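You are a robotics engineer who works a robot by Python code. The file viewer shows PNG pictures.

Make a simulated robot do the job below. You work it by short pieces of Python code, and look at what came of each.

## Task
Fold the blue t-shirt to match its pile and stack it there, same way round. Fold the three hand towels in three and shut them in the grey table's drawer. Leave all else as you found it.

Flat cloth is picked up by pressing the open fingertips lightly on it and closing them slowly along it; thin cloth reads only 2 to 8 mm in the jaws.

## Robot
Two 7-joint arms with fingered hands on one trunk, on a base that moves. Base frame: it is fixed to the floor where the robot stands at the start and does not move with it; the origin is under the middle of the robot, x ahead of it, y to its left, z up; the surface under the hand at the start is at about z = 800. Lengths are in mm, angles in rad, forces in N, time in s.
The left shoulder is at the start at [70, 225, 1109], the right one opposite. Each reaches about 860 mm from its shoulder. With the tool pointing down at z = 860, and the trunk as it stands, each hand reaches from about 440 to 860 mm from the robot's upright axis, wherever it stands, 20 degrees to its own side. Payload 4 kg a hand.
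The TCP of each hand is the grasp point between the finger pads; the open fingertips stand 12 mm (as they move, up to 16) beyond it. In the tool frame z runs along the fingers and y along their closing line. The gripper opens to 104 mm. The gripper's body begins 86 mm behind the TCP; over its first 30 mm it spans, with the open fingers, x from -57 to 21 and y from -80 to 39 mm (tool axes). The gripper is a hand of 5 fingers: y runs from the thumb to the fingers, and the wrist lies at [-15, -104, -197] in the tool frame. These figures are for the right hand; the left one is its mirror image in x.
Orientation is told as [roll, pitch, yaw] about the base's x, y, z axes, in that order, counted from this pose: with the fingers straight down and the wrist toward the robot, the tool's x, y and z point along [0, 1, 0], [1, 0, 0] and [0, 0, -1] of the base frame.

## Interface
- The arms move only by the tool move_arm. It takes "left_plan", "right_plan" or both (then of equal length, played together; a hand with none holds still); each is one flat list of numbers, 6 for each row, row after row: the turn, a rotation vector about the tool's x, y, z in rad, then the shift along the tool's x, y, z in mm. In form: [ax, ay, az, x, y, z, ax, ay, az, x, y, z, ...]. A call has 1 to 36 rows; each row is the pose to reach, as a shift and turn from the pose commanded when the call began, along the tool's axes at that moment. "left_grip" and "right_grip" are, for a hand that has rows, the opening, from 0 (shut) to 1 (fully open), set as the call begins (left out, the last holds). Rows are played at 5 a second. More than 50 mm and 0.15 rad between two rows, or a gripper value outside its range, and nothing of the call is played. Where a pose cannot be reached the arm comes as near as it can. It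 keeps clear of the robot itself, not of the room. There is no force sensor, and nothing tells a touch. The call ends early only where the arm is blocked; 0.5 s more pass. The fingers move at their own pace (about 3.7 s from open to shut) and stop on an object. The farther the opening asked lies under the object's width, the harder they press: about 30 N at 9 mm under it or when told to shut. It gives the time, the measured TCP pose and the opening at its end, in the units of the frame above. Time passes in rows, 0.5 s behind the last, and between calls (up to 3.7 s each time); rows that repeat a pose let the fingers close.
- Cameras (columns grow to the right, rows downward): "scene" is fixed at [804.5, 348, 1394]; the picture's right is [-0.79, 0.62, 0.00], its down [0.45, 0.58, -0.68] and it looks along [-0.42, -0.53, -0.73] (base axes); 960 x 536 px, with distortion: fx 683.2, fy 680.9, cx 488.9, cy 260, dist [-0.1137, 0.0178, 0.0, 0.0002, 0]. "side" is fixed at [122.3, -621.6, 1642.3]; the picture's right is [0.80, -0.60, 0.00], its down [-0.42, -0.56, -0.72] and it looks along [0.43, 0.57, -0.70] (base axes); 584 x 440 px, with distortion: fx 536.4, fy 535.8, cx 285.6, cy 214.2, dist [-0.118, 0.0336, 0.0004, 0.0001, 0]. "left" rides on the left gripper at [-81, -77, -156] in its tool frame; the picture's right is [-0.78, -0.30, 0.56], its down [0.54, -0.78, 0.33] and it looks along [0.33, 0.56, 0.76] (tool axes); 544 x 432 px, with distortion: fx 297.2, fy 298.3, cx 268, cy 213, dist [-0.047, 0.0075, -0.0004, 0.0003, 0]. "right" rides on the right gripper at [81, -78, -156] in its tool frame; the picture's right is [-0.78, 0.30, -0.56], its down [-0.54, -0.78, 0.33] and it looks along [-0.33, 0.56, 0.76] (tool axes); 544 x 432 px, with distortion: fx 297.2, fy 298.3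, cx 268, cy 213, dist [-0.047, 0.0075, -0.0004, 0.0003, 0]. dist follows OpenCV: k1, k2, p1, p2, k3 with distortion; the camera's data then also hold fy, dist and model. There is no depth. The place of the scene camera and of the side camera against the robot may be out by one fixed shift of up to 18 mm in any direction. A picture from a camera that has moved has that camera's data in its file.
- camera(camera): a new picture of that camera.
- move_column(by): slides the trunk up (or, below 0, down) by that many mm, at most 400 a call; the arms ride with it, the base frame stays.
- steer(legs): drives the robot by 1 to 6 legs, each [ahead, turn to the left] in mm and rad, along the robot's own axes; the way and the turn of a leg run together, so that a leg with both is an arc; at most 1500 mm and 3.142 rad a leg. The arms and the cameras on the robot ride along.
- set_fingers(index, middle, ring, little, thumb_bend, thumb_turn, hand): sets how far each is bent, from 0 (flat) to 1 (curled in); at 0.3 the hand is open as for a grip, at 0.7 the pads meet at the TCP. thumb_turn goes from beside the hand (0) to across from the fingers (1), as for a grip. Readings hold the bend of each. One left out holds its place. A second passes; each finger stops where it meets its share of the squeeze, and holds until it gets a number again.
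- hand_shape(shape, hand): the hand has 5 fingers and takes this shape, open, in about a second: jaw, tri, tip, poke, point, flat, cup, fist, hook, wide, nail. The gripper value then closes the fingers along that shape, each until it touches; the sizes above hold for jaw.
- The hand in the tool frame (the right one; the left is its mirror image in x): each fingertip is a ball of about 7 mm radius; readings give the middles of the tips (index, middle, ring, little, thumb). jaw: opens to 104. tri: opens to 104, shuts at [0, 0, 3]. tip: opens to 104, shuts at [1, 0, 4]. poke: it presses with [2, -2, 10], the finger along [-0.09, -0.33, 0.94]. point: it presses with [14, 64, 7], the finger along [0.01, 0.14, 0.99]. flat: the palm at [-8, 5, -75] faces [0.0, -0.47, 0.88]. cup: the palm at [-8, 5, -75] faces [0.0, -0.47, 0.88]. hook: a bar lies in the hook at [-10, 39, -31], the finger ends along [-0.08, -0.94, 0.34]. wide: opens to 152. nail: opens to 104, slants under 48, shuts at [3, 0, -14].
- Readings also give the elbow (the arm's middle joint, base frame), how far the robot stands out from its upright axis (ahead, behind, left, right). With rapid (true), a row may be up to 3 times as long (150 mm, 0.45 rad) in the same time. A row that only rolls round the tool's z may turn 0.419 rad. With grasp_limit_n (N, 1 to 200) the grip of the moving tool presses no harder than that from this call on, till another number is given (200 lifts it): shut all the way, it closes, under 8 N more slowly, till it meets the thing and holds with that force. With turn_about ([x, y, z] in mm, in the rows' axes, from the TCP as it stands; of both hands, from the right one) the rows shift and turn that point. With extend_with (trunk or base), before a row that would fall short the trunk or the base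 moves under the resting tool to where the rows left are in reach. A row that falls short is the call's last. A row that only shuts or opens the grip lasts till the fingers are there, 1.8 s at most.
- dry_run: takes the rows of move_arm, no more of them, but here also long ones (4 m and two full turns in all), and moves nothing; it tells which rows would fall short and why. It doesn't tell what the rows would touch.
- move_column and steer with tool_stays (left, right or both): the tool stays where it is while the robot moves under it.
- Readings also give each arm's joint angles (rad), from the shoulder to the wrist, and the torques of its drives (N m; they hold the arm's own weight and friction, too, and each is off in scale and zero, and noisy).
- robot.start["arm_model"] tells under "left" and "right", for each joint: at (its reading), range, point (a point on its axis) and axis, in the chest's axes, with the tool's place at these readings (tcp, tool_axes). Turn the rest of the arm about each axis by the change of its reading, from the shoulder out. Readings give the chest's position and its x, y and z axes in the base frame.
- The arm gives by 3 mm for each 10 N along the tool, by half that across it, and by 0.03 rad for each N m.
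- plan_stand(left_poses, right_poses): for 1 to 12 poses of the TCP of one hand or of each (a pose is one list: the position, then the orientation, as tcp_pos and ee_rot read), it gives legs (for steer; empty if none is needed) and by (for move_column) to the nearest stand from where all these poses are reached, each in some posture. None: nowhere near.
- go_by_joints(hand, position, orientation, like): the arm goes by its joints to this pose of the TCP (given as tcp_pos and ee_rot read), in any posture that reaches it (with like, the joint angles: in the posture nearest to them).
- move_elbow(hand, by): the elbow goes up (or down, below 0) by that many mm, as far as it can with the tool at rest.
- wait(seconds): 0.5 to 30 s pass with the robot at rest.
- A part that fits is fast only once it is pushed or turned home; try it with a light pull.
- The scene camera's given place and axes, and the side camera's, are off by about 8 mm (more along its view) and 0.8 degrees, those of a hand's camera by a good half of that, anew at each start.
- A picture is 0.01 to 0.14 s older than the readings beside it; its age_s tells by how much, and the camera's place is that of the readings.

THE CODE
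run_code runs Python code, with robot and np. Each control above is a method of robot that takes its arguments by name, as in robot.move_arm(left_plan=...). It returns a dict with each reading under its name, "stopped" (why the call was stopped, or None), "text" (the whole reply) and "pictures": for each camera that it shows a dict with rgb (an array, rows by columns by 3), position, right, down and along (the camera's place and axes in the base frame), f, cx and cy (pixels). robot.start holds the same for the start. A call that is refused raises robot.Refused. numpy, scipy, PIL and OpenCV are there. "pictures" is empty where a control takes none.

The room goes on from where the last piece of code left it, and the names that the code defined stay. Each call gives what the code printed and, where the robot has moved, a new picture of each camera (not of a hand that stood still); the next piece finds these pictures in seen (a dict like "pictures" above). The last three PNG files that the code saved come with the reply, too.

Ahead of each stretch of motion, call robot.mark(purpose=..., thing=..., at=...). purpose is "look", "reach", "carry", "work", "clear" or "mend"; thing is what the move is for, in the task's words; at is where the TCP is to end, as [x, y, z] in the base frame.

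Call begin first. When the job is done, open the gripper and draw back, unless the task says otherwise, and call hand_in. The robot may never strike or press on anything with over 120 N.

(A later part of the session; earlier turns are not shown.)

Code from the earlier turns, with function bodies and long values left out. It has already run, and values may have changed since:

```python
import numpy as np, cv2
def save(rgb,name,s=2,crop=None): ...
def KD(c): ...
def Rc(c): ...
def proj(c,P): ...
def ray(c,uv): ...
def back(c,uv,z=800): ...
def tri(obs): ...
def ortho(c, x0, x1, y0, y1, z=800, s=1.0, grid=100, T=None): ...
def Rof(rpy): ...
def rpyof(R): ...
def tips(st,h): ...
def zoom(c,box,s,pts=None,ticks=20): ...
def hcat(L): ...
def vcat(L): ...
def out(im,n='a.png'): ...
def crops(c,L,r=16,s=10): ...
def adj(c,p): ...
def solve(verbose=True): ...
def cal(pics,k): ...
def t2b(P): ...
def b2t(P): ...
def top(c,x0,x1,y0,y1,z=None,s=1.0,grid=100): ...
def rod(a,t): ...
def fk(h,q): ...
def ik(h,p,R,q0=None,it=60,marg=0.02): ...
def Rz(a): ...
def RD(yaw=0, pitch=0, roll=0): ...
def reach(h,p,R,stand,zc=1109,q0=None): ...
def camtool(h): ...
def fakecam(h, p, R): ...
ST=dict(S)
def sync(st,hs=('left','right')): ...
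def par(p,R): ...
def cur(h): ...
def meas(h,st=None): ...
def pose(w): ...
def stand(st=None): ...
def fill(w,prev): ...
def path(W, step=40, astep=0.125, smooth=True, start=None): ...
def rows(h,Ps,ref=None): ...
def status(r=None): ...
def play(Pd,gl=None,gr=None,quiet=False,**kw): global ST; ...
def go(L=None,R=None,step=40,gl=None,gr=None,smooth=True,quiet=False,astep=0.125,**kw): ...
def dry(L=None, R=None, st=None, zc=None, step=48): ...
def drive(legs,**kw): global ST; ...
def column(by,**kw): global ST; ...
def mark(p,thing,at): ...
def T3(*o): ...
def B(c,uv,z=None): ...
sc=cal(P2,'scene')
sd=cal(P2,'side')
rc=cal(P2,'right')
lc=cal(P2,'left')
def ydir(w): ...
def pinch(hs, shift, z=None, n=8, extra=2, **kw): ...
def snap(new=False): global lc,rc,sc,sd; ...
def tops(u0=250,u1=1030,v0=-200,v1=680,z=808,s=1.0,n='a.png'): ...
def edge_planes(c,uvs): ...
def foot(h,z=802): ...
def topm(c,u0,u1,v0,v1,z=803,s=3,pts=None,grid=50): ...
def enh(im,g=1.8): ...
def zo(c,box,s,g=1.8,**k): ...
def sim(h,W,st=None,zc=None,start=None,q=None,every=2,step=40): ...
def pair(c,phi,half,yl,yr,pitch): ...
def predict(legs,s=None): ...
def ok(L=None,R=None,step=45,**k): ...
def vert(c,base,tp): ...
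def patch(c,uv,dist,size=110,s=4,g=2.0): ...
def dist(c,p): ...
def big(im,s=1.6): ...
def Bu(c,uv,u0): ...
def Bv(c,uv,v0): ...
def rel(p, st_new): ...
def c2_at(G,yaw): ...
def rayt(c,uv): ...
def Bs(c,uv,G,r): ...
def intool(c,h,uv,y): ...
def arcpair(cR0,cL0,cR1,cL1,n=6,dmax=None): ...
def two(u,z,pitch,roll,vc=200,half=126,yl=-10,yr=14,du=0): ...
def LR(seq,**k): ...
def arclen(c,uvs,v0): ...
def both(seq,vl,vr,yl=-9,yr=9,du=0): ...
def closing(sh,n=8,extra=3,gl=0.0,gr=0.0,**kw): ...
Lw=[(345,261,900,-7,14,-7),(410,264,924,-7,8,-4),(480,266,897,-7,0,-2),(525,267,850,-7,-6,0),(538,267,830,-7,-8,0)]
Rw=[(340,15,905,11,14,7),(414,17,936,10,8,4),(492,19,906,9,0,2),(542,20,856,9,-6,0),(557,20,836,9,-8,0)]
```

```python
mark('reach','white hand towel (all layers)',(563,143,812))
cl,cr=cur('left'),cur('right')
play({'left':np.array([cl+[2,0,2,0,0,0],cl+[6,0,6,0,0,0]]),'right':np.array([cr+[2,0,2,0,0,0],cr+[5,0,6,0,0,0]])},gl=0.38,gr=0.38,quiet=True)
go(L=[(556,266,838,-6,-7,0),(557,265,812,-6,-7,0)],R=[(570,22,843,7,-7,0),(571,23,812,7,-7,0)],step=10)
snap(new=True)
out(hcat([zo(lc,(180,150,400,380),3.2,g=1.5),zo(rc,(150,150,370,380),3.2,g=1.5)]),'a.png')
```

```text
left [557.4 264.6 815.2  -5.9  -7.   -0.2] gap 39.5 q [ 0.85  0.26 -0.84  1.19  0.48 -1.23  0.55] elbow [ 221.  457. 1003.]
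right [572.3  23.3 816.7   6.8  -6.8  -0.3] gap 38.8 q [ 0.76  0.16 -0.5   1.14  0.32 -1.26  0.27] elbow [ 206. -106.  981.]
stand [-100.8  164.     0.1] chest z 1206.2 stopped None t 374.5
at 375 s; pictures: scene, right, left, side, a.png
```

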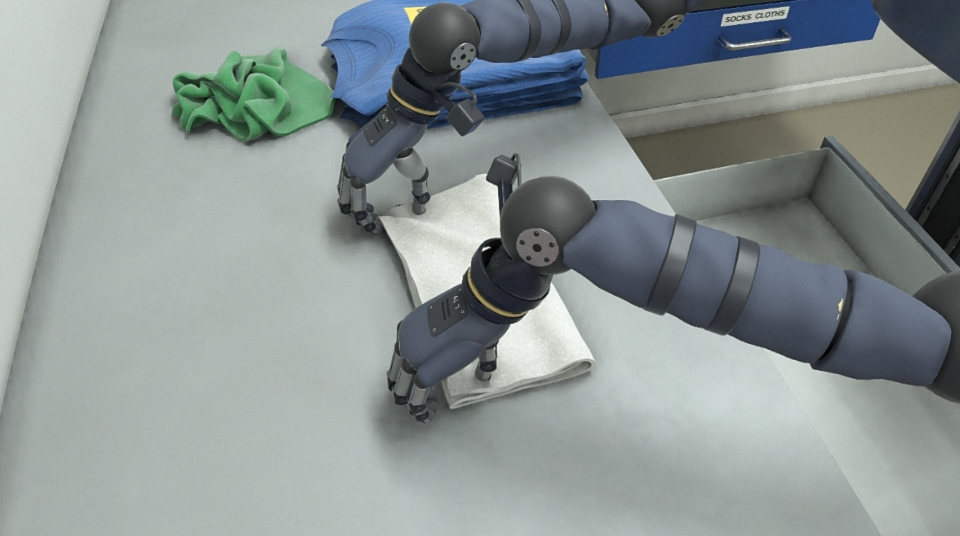

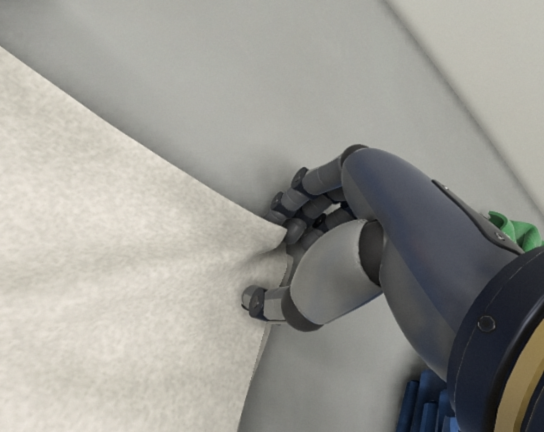

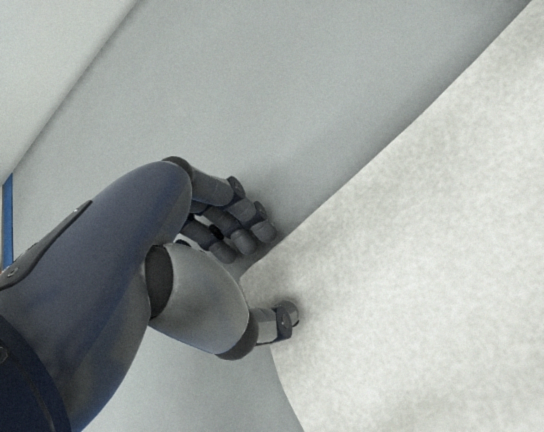

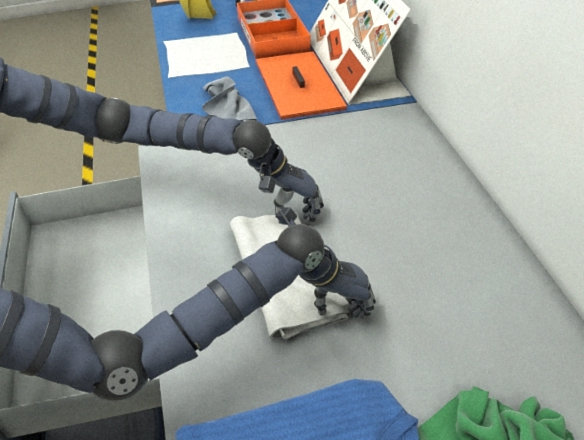

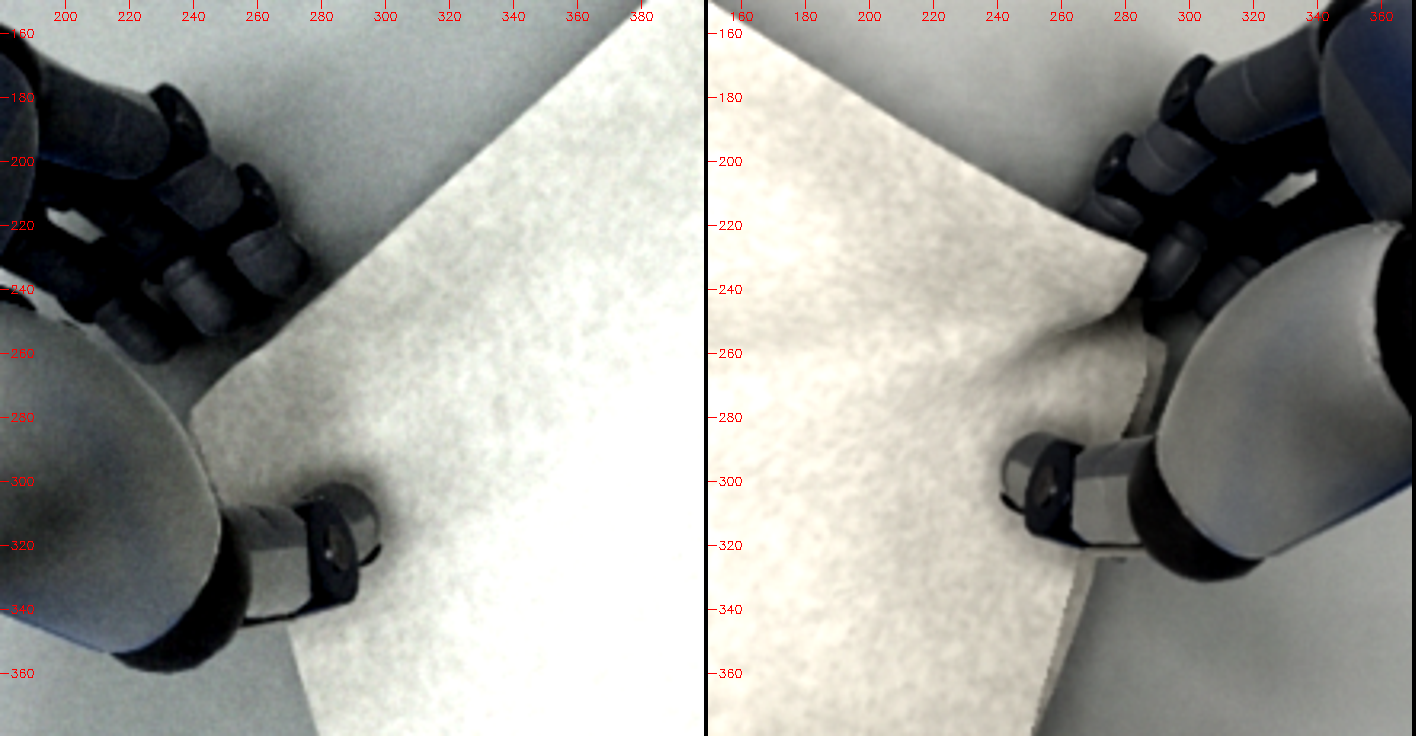

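```python
tops(330,660,-60,340,z=812,s=1.8,n='b.png')
pinch(('left','right'),-12,n=8)
print(ST['left_fingertips'],ST['right_fingertips'])
mark('carry','white hand towel, to the drawer',(100,280,692))
cl,cr=cur('left'),cur('right')
Lw=[(cl[0]-8,cl[1]+1,850,-7,-3,0),(490,cl[1]+1,930,-8,8,-5),(440,cl[1]+20,1000,-8,15,-8)]
Rw=[(cr[0]-10,cr[1]-1,850,8,-3,0),(497,cr[1]-1,930,8,8,5),(440,cr[1]+17,1000,8,15,8)]
if ok(L=Lw,R=Rw): go(L=Lw,R=Rw,step=25)
snap(new=True)
```

```text
left [546.4 265.  816.8  -5.9  -6.8  -0.3] gap 0.0 q [ 0.82  0.28 -0.84  1.26  0.47 -1.25  0.57] elbow [215. 465. 998.]
right [560.1  21.1 817.3   6.6  -7.1  -0.3] gap 1.5 q [ 0.72  0.18 -0.5   1.21  0.32 -1.3   0.28] elbow [ 198. -112.  974.]
stand [-100.8  164.     0.1] chest z 1206.1 stopped None t 377.0
[[-5.6, 1.8, 3.6], [12.3, 1.6, 4.5], [28.2, -1.0, 2.0], [41.5, 1.6, -11.9], [1.2, -14.9, 3.5]] [[7.4, 6.4, 4.0], [-13.2, 3.3, 4.2], [-28.3, 0.1, 1.3], [-42.4, 2.2, -12.3], [1.4, -14.6, 1.7]]
left [440.  286.5 999.8  -8.   14.8  -7.8] gap 0.0 q [ 0.68  0.64 -0.66  2.18  0.48 -1.43  0.83] elbow [ 154.  575. 1004.]
right [ 440.3   39.1 1000.2    8.    14.9    7.8] gap 0.0 q [ 0.5   0.38 -0.39  2.17  0.36 -1.55  0.52] elbow [ 135. -175.  943.]
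stand [-100.8  164.     0.1] chest z 1205.1 stopped None t 379.3
at 381 s; pictures: scene, right, left, side, b.png
```

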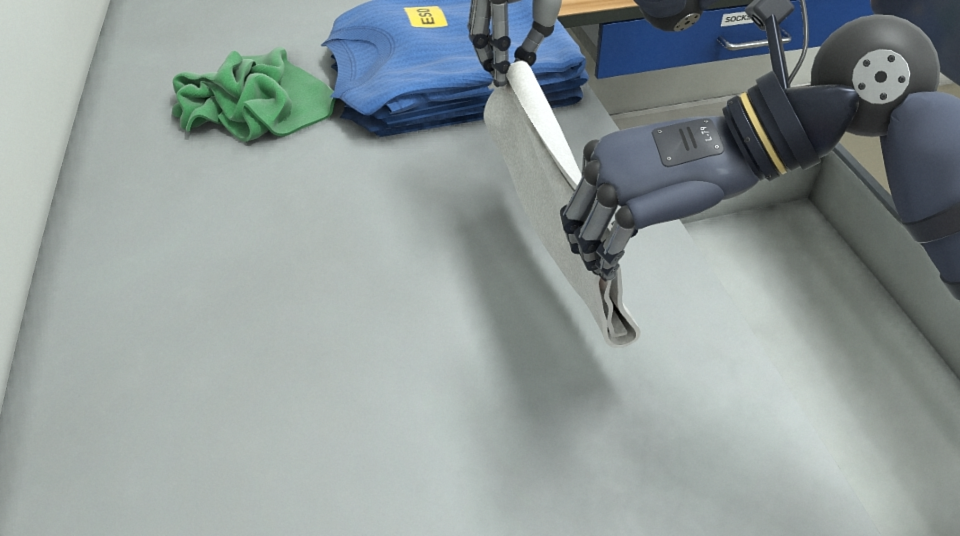

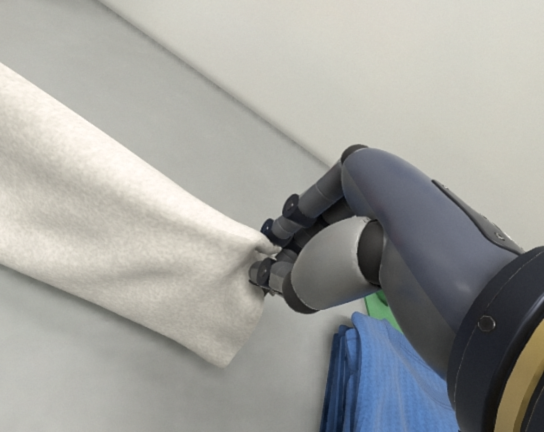

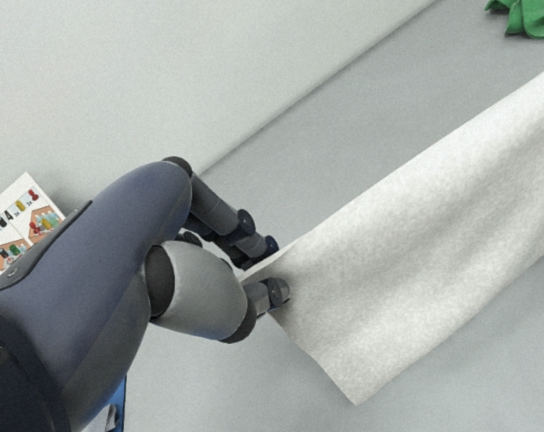

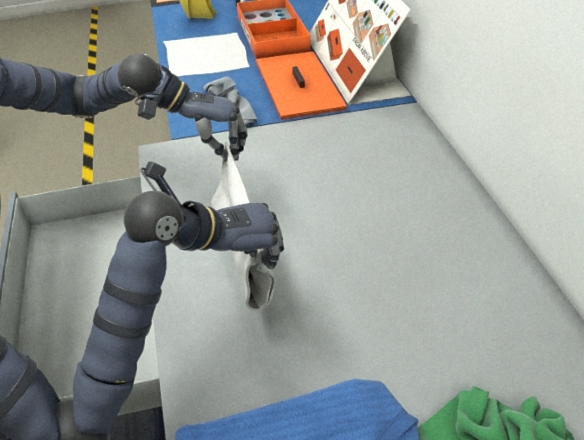

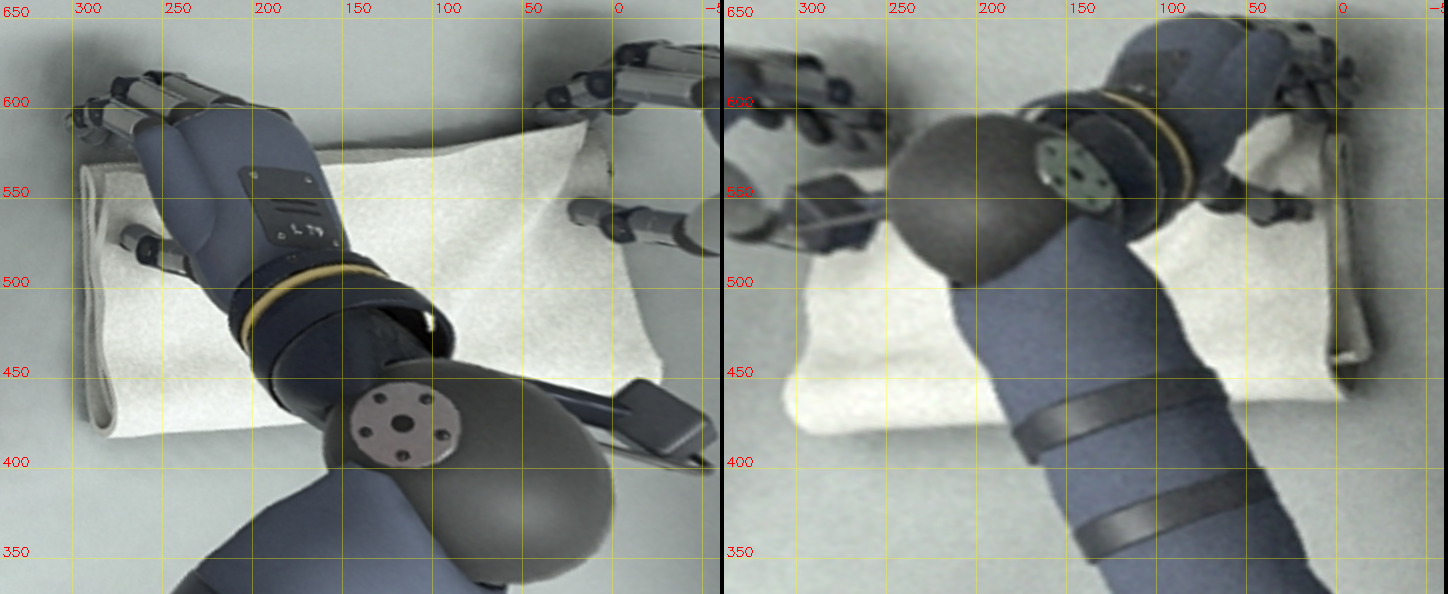

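```python
def hold2(seq,vc,half,yl=-8,yr=8,du=0):
    return [(s[0]+du,vc+half,s[1],yl,s[2],-s[3]) for s in seq],[(s[0]-du,vc-half,s[1],yr,s[2],s[3]) for s in seq]
La,Ra=hold2([(200,960,15,8),(202,860,15,6),(203,800,15,5)],260,124)
Lb,Rb=hold2([(165,775,17,4),(115,735,19,2),(76,696,20,0)],260,124)
print(ok(L=La+Lb,R=Ra+Rb,st=(-300,164,0)))
drive([[-200,0]])
if ok(L=La+Lb,R=Ra+Rb): go(L=La,R=Ra,step=25)
snap(new=True)
```

```text
True
left [240.5 286.8 998.7  -8.   14.8  -7.8] gap 0.0 q [ 0.68  0.64 -0.66  2.18  0.48 -1.42  0.83] elbow [ -47.  576. 1003.]
right [241.   39.5 998.9   8.   14.7   7.8] gap 0.0 q [ 0.5   0.38 -0.39  2.17  0.36 -1.56  0.52] elbow [ -65. -174.  943.]
stand [-296.4  166.4   -0.1] chest z 1205.1 stopped None t 383.9
left [202.4 383.7 800.4  -7.7  15.1  -5.2] gap 0.0 q [ 0.1   0.82 -0.57  2.    0.21 -0.79  0.8 ] elbow [-191.  624.  976.]
right [202.1 136.7 799.9   8.1  15.    5.1] gap 0.0 q [ 0.21  0.28 -0.76  1.91 -0.18 -1.1   0.77] elbow [-151. -137.  894.]
stand [-296.4  166.4   -0.1] chest z 1205.1 stopped None t 387.2
at 388 s; pictures: scene, right, left, side
```

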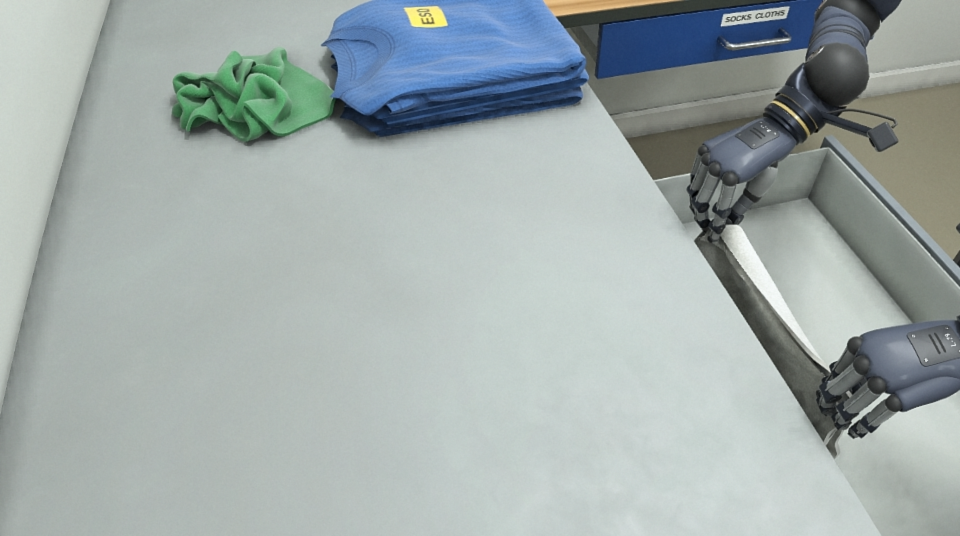

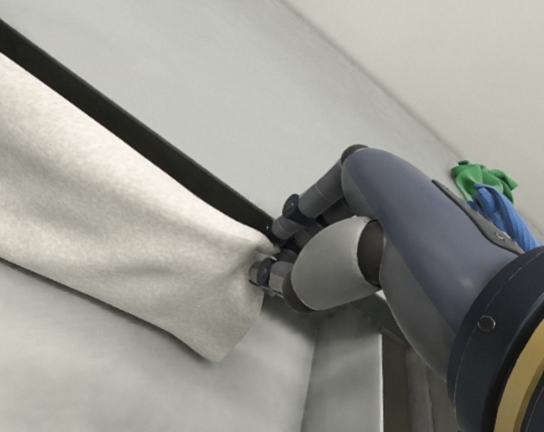

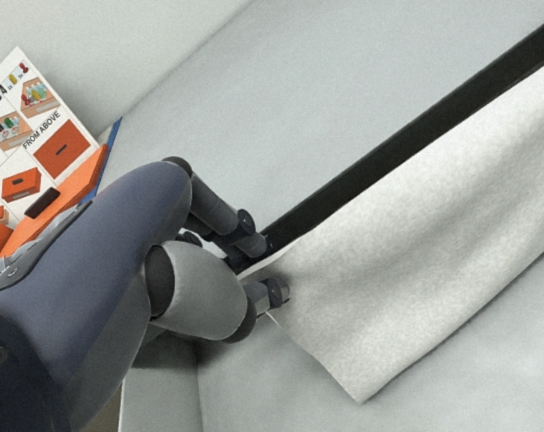

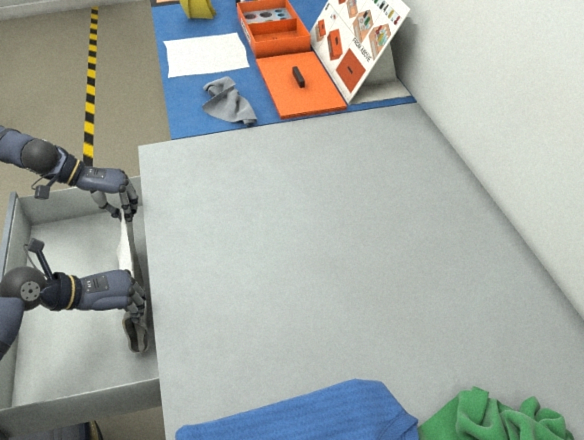

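```python
Lb,Rb=hold2([(160,788,17,4),(112,755,19,2),(82,716,20,0),(70,693,20,0)],260,124)
if ok(L=Lb,R=Rb): go(L=Lb,R=Rb,step=16)
snap(new=True)
out(hcat([zo(sd,(20,190,180,380),4,g=1.2),zo(sc,(700,190,960,480),2.6,g=1.2)]),'a.png')
```

```text
left [ 69.5 383.7 692.8  -8.1  20.   -0.1] gap 0.0 q [-0.49  0.58 -0.37  1.96 -0.52 -0.45  0.99] elbow [-346.  566.  950.]
right [ 69.5 136.8 694.4   8.1  20.1   0.1] gap 0.0 q [-0.21  0.29 -0.86  1.85 -0.84 -0.86  1.12] elbow [-286. -141.  889.]
stand [-296.4  166.4   -0.1] chest z 1205.0 stopped None t 390.8
at 391 s; pictures: scene, right, left, side, a.png
```

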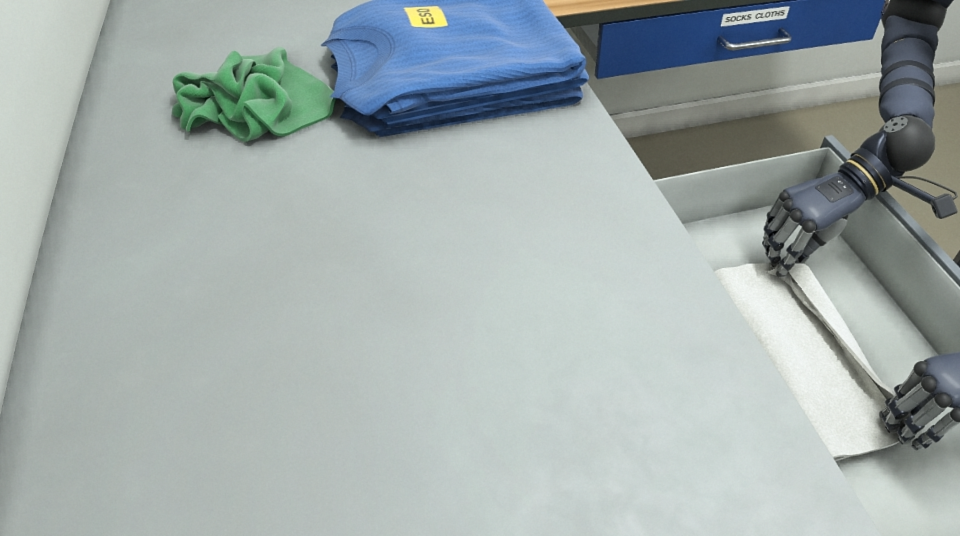

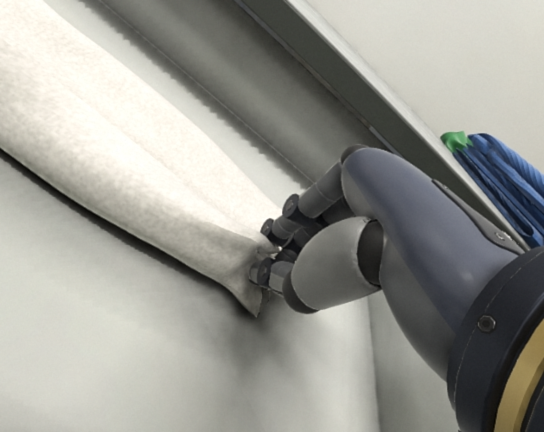

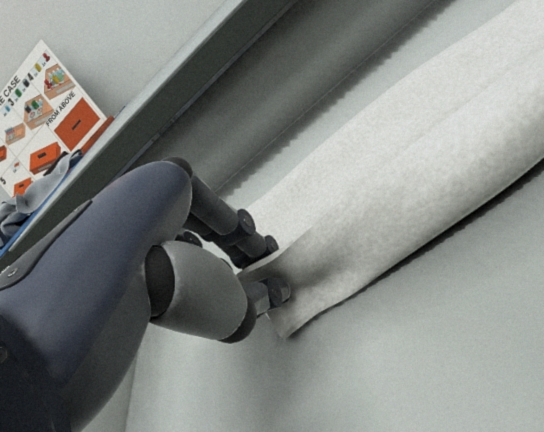

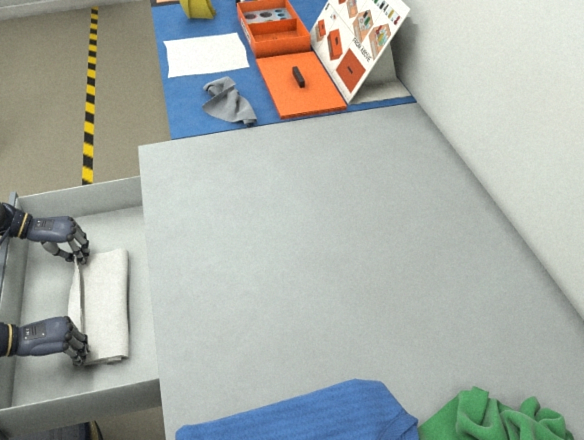

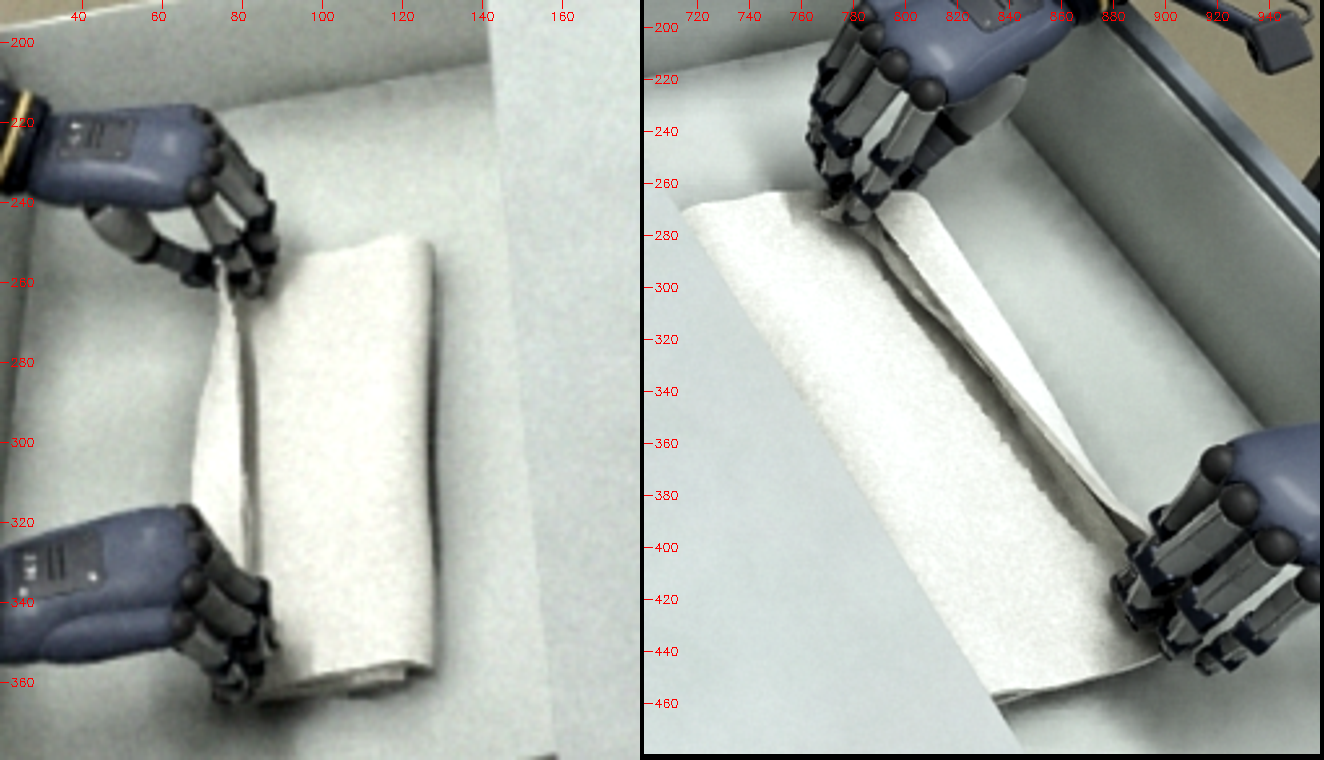

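```python
Lb,Rb=hold2([(50,698,16,0)],260,125)
go(L=Lb,R=Rb,step=10,quiet=True)
mark('clear','white hand towel',(30,260,800))
Lb,Rb=hold2([(46,697,14,0),(40,696,12,0),(30,695,10,0),(18,697,7,0),(12,710,5,0)],260,125)
Pl=np.array(Lb);Pr=np.array(Rb)
play({'left':Pl,'right':Pr},gl=0.22,gr=0.22,quiet=True)
Lb,Rb=hold2([(25,760,8,0),(70,860,12,3),(130,920,15,5)],260,150)
if ok(L=Lb,R=Rb): go(L=Lb,R=Rb,step=30)
snap(new=True)
tops(-80,250,50,470,z=680,s=1.7)
```

```text
left [129.6 410.3 919.3  -7.9  15.1  -5.2] gap 23.9 q [-0.13  1.15 -0.24  2.44  0.4  -0.96  0.92] elbow [-229.  689. 1063.]
right [128.6 110.3 920.8   8.1  15.1   5.1] gap 24.1 q [ 0.14  0.25 -0.66  2.39 -0.13 -1.52  0.6 ] elbow [-171. -131.  888.]
stand [-296.4  166.4   -0.1] chest z 1204.8 stopped None t 396.4
at 396 s; pictures: scene, right, left, side, a.png
```

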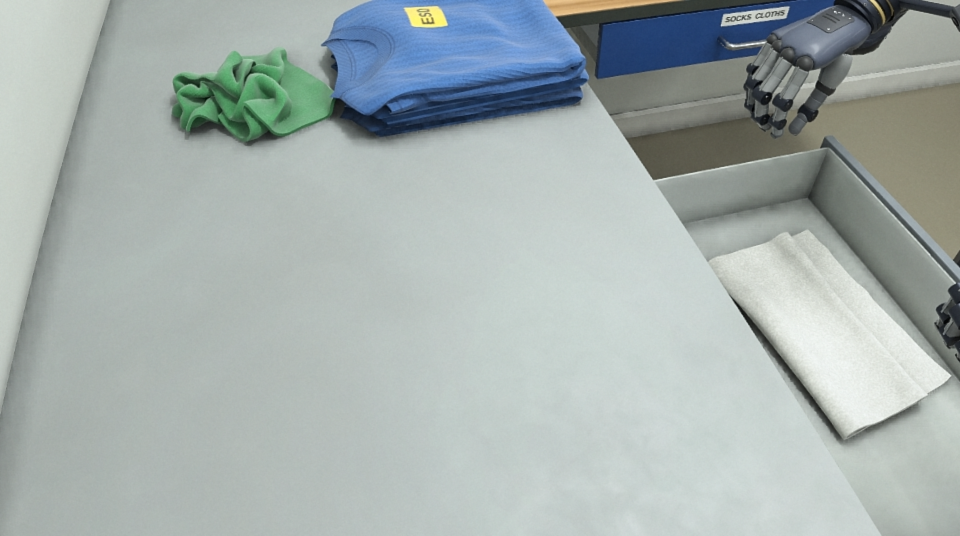

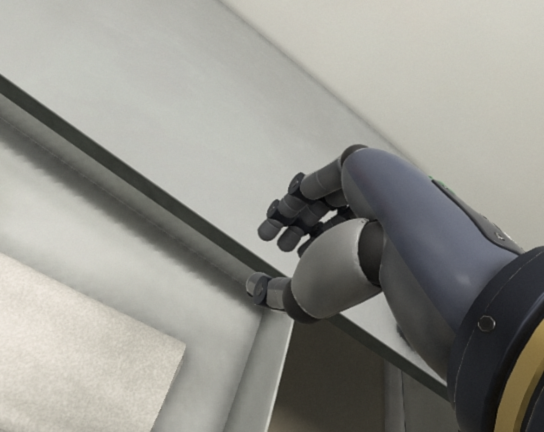

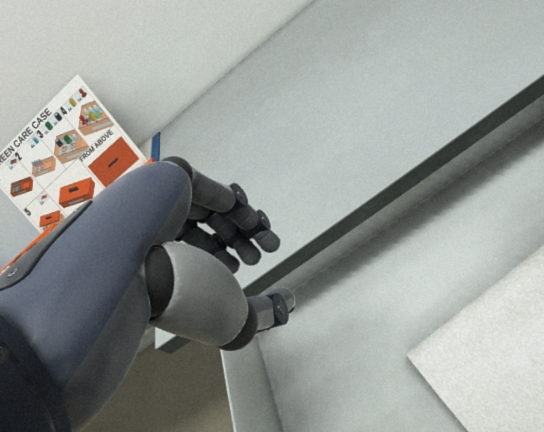

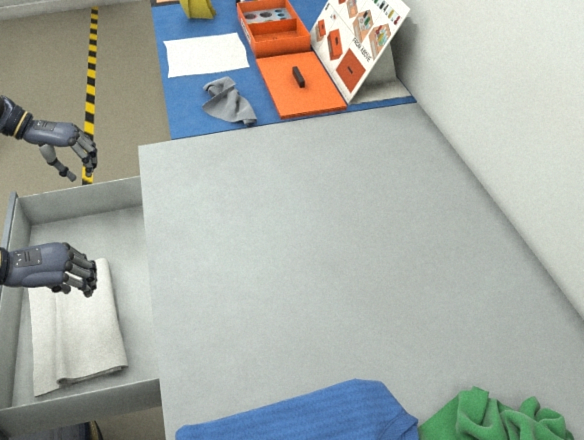

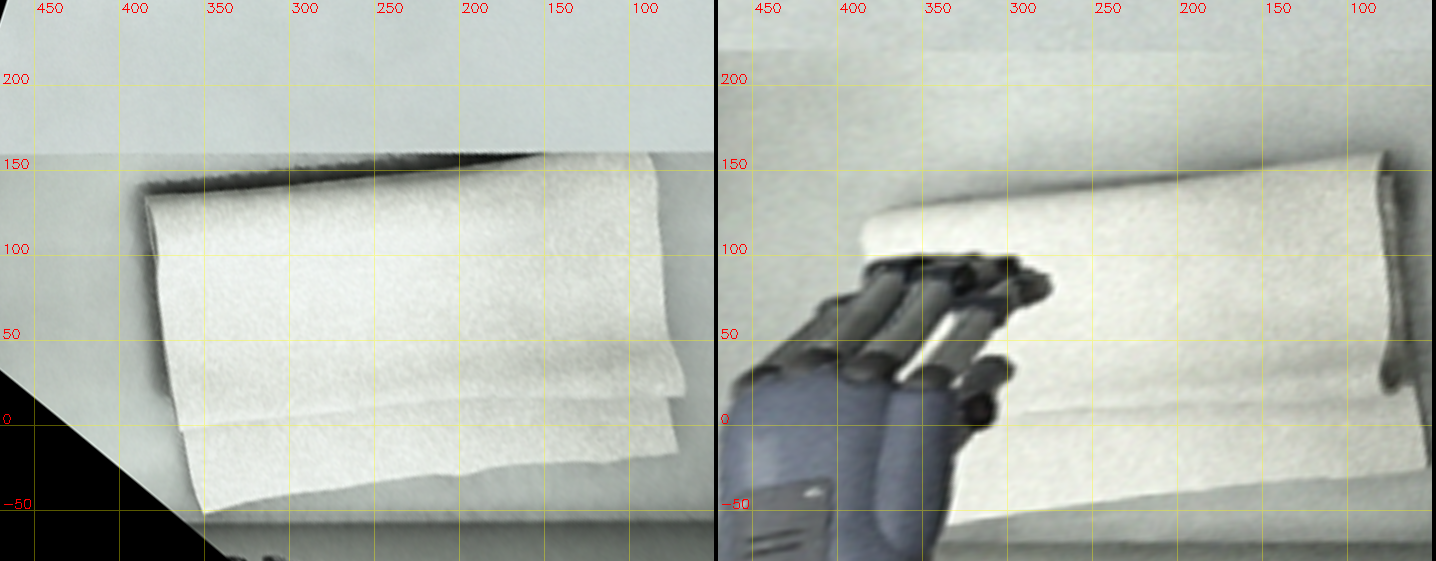

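```python
mark('mend','white hand towel (even up the thirds)',(140,225,684))
Lw=[(80,350,790,-8,8,0),(62,335,715,-8,2,0),(60,335,684,-8,0,0)]
Rw=[(90,112,790,8,8,0),(82,115,715,8,2,0),(80,115,684,8,0,0)]
if ok(L=Lw,R=Rw): go(L=Lw,R=Rw,step=30,gl=0.24,gr=0.24)
snap(new=True)
```

```text
left [ 59.9 335.2 684.   -8.    0.2   0.1] gap 25.6 q [-0.16  0.65 -0.69  2.01 -0.1  -0.97  0.84] elbow [-259.  580.  936.]
right [ 79.4 115.5 684.2   8.1   0.1   0.2] gap 26.2 q [-0.06  0.29 -0.78  1.87 -0.27 -1.13  0.77] elbow [-236. -140.  884.]
stand [-296.4  166.4   -0.1] chest z 1205.1 stopped None t 398.7
at 399 s; pictures: scene, right, left, side
```

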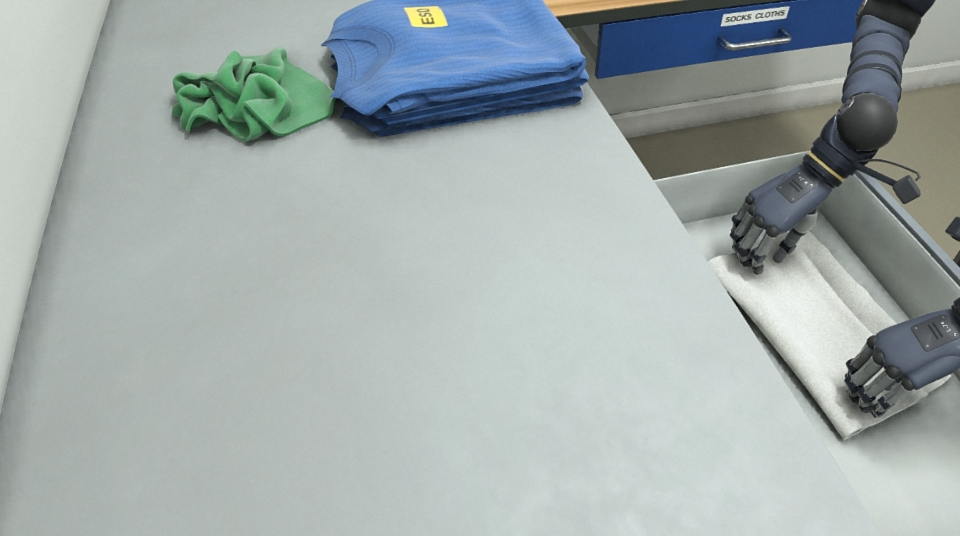

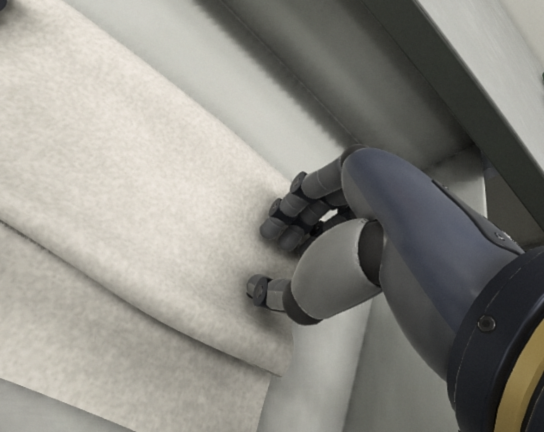

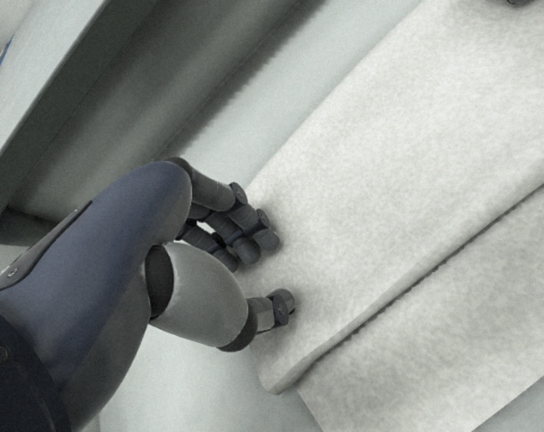

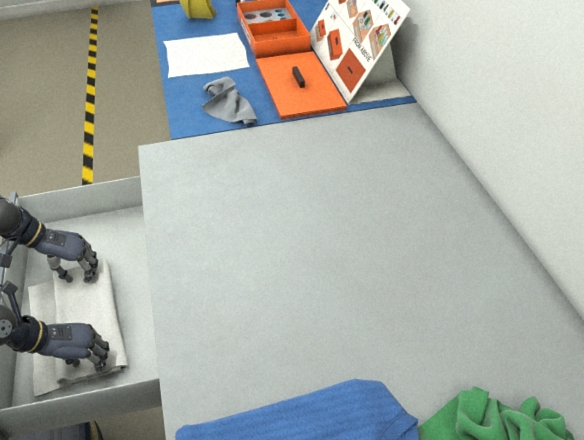

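```python
z_=679
for k in range(3):
    play({'left':np.array([(60,335,z_,-8,0,0)],float),'right':np.array([(80,115,z_,8,0,0)],float)},quiet=True)
    dl,dr=meas('left')[2]-z_,meas('right')[2]-z_
    print(z_,dl,dr)
    if min(dl,dr)>1.3: break
    z_-=3
go(L=[(140,340,z_,-8,0,0)],R=[(131,119,z_,8,0,0)],step=14)
snap(new=True)
tops(-80,250,50,470,z=672,s=1.7)
```

```text
679 1.7999999999999545 2.0
left [140.7 339.8 680.7  -8.    0.3   0.1] gap 24.1 q [ 0.07  0.6  -0.71  1.82  0.07 -0.95  0.74] elbow [-197.  566.  927.]
right [130.4 119.4 681.2   8.1   0.2   0.3] gap 26.0 q [ 0.06  0.23 -0.75  1.74 -0.19 -1.1   0.72] elbow [-197. -124.  882.]
stand [-296.4  166.4   -0.1] chest z 1204.9 stopped None t 401.1
at 401 s; pictures: scene, right, left, side, a.png
```

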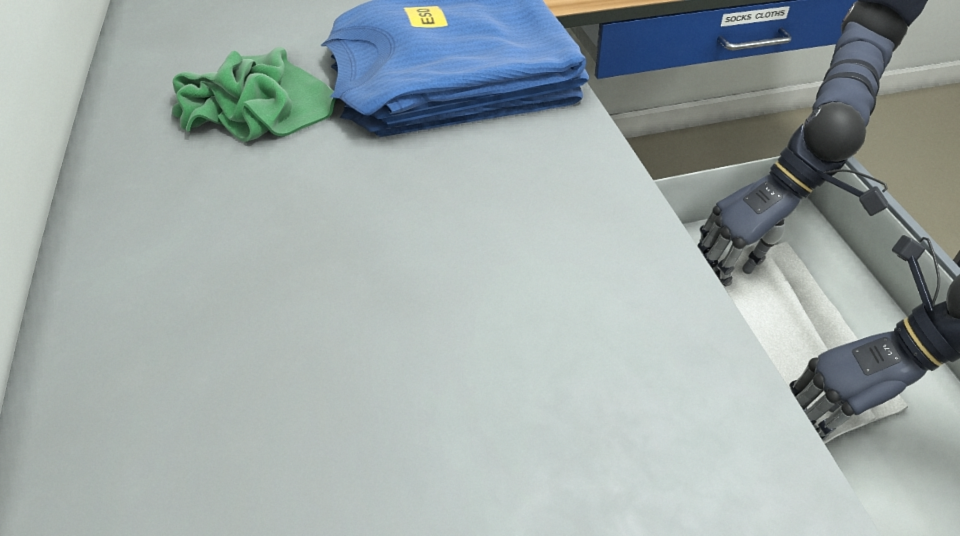

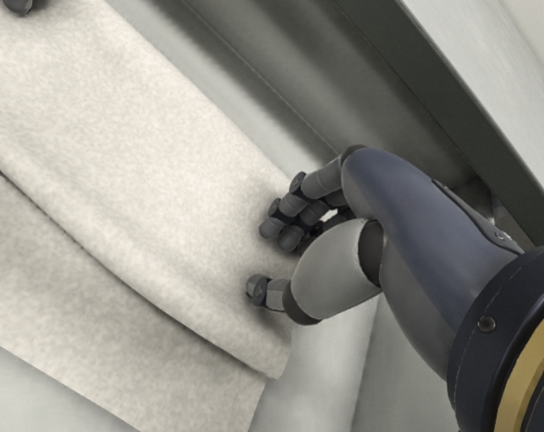

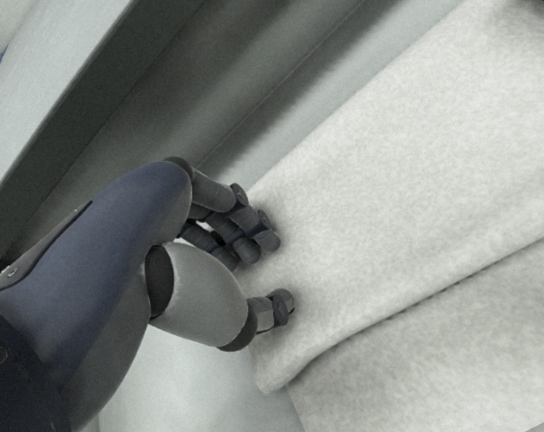

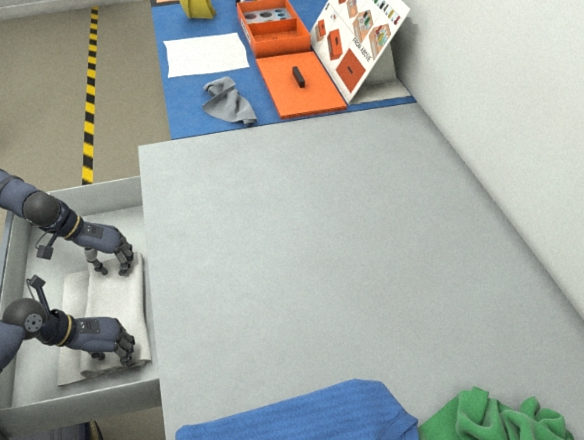

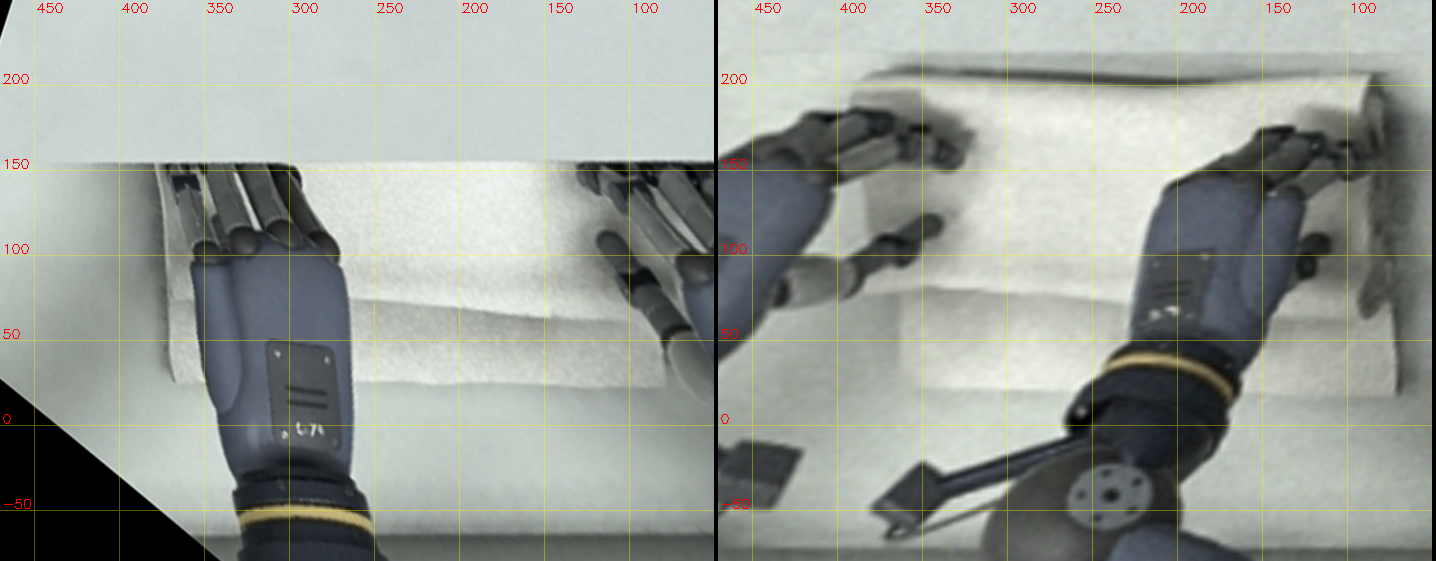

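```python
print(B(lc,[(267,392),(300,375),(330,350),(380,322)],670),B(rc,[(275,378),(240,360),(200,338)],670))
Lw=[(135,342,697,-7,2,0),(90,348,700,-6,6,0),(81,348,677.5,-6,7,0)]
Rw=[(126,116,697,7,2,0),(78,104,700,6,6,0),(68,104,677.5,6,7,0)]
if ok(L=Lw,R=Rw): go(L=Lw,R=Rw,step=16,gl=0.18,gr=0.19)
snap(new=True)
out(hcat([zo(lc,(180,150,400,380),3.2,g=1.5),zo(rc,(150,150,370,380),3.2,g=1.5)]),'a.png')
```

```text
[[ 83.2 380.3 670. ]
 [ 81.3 355.8 670. ]
 [ 83.5 332.8 670. ]
 [ 81.4 301.4 670. ]] [[ 71.9  75.9 670. ]
 [ 69.6 102.6 670. ]
 [ 67.7 130.5 670. ]]
left [ 81.9 348.5 679.2  -6.1   7.2   0. ] gap 17.9 q [-0.21  0.63 -0.63  1.95 -0.24 -0.82  0.92] elbow [-271.  575.  935.]
right [ 67.3 104.2 679.1   6.2   7.2   0.1] gap 19.6 q [-0.17  0.32 -0.78  1.89 -0.48 -0.99  0.9 ] elbow [-270. -150.  890.]
stand [-296.4  166.4   -0.1] chest z 1205.7 stopped None t 402.8
at 403 s; pictures: scene, right, left, side, a.png
```

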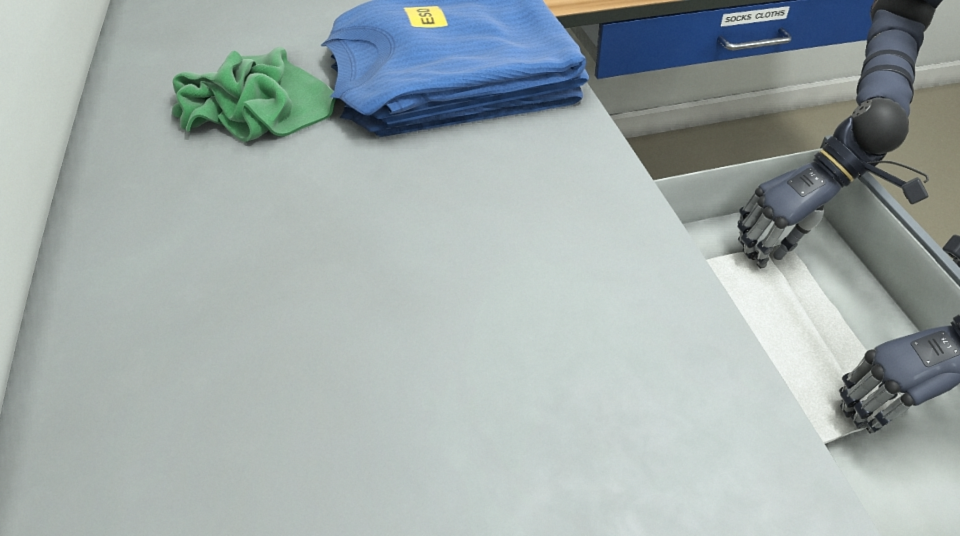

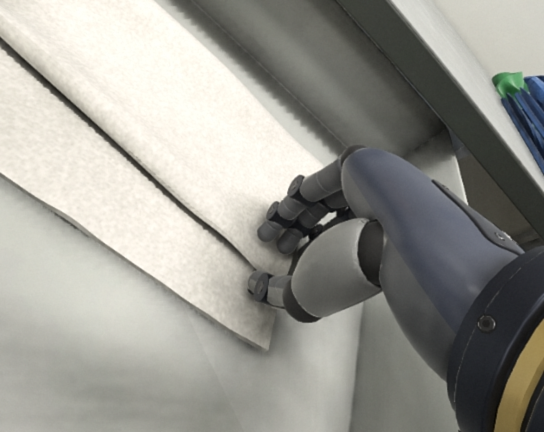

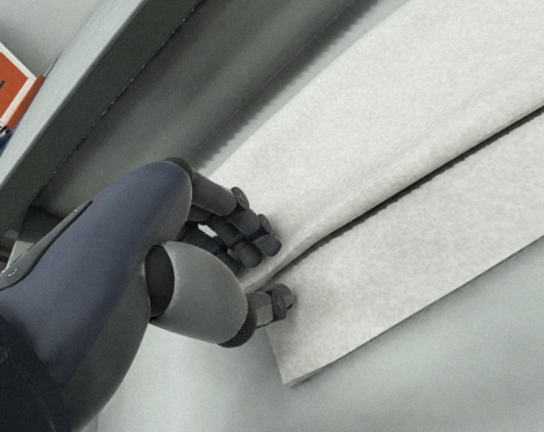

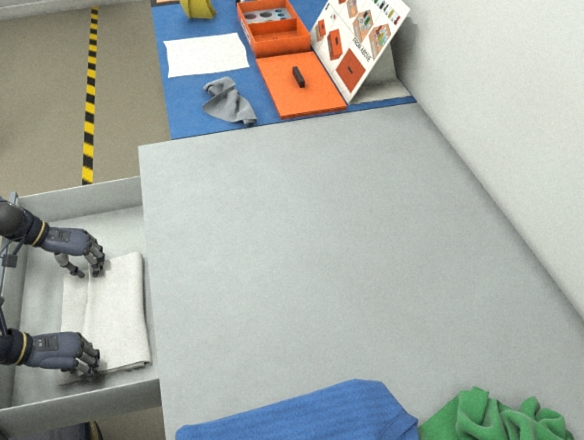

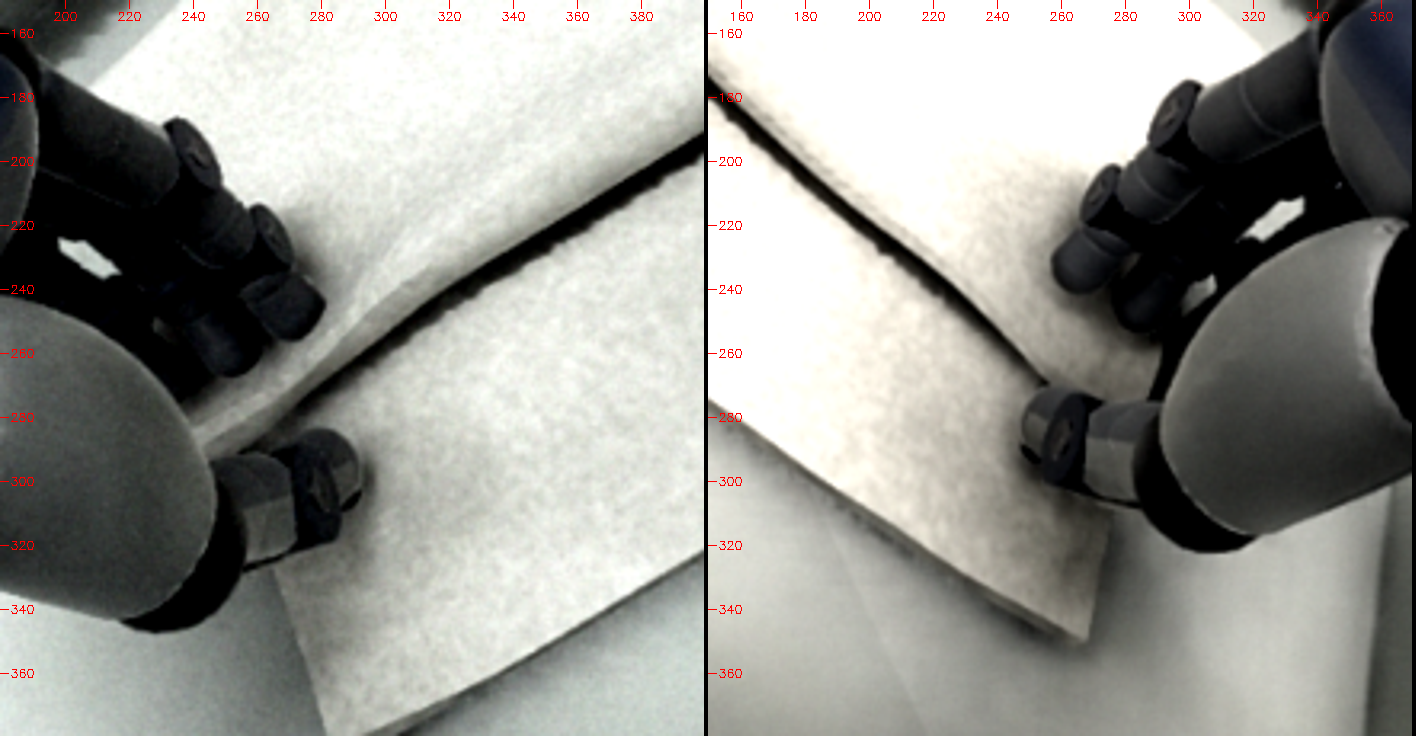

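```python
pinch(('left','right'),{'left':9,'right':6},n=5,quiet=True)
print(ST['left_fingertips'],ST['right_fingertips'])
lt,rt=ST['left_fingertips'],ST['right_fingertips']
held=lambda t: (t[0][1]+t[1][1])/2-t[4][1]
print(held(lt),held(rt))
if held(lt)>6 and held(rt)>6:
    go(L=[(95,349,720,-6,10,0),(135,349,785,-6,14,0),(178,349,818,-6,16,0)],R=[(82,103,720,6,10,0),(128,103,787,6,14,0),(178,103,822,6,16,0)],step=18)
snap(new=True)
out(hcat([zo(sd,(40,220,180,400),4,g=1.2),zo(sc,(680,190,940,480),2.6,g=1.2)]),'a.png')
```

```text
[[-6.7, 4.1, 4.7], [9.0, 2.9, 3.7], [28.1, -0.6, -0.7], [41.8, 1.7, -11.7], [-0.1, -6.1, 3.7]] [[6.9, -1.0, 3.3], [-9.6, 2.6, 3.7], [-27.9, -0.1, 0.7], [-43.0, 1.8, -12.3], [-0.7, 4.1, -0.4]]
9.6 -3.3
at 405 s; pictures: scene, right, left, side, a.png
```

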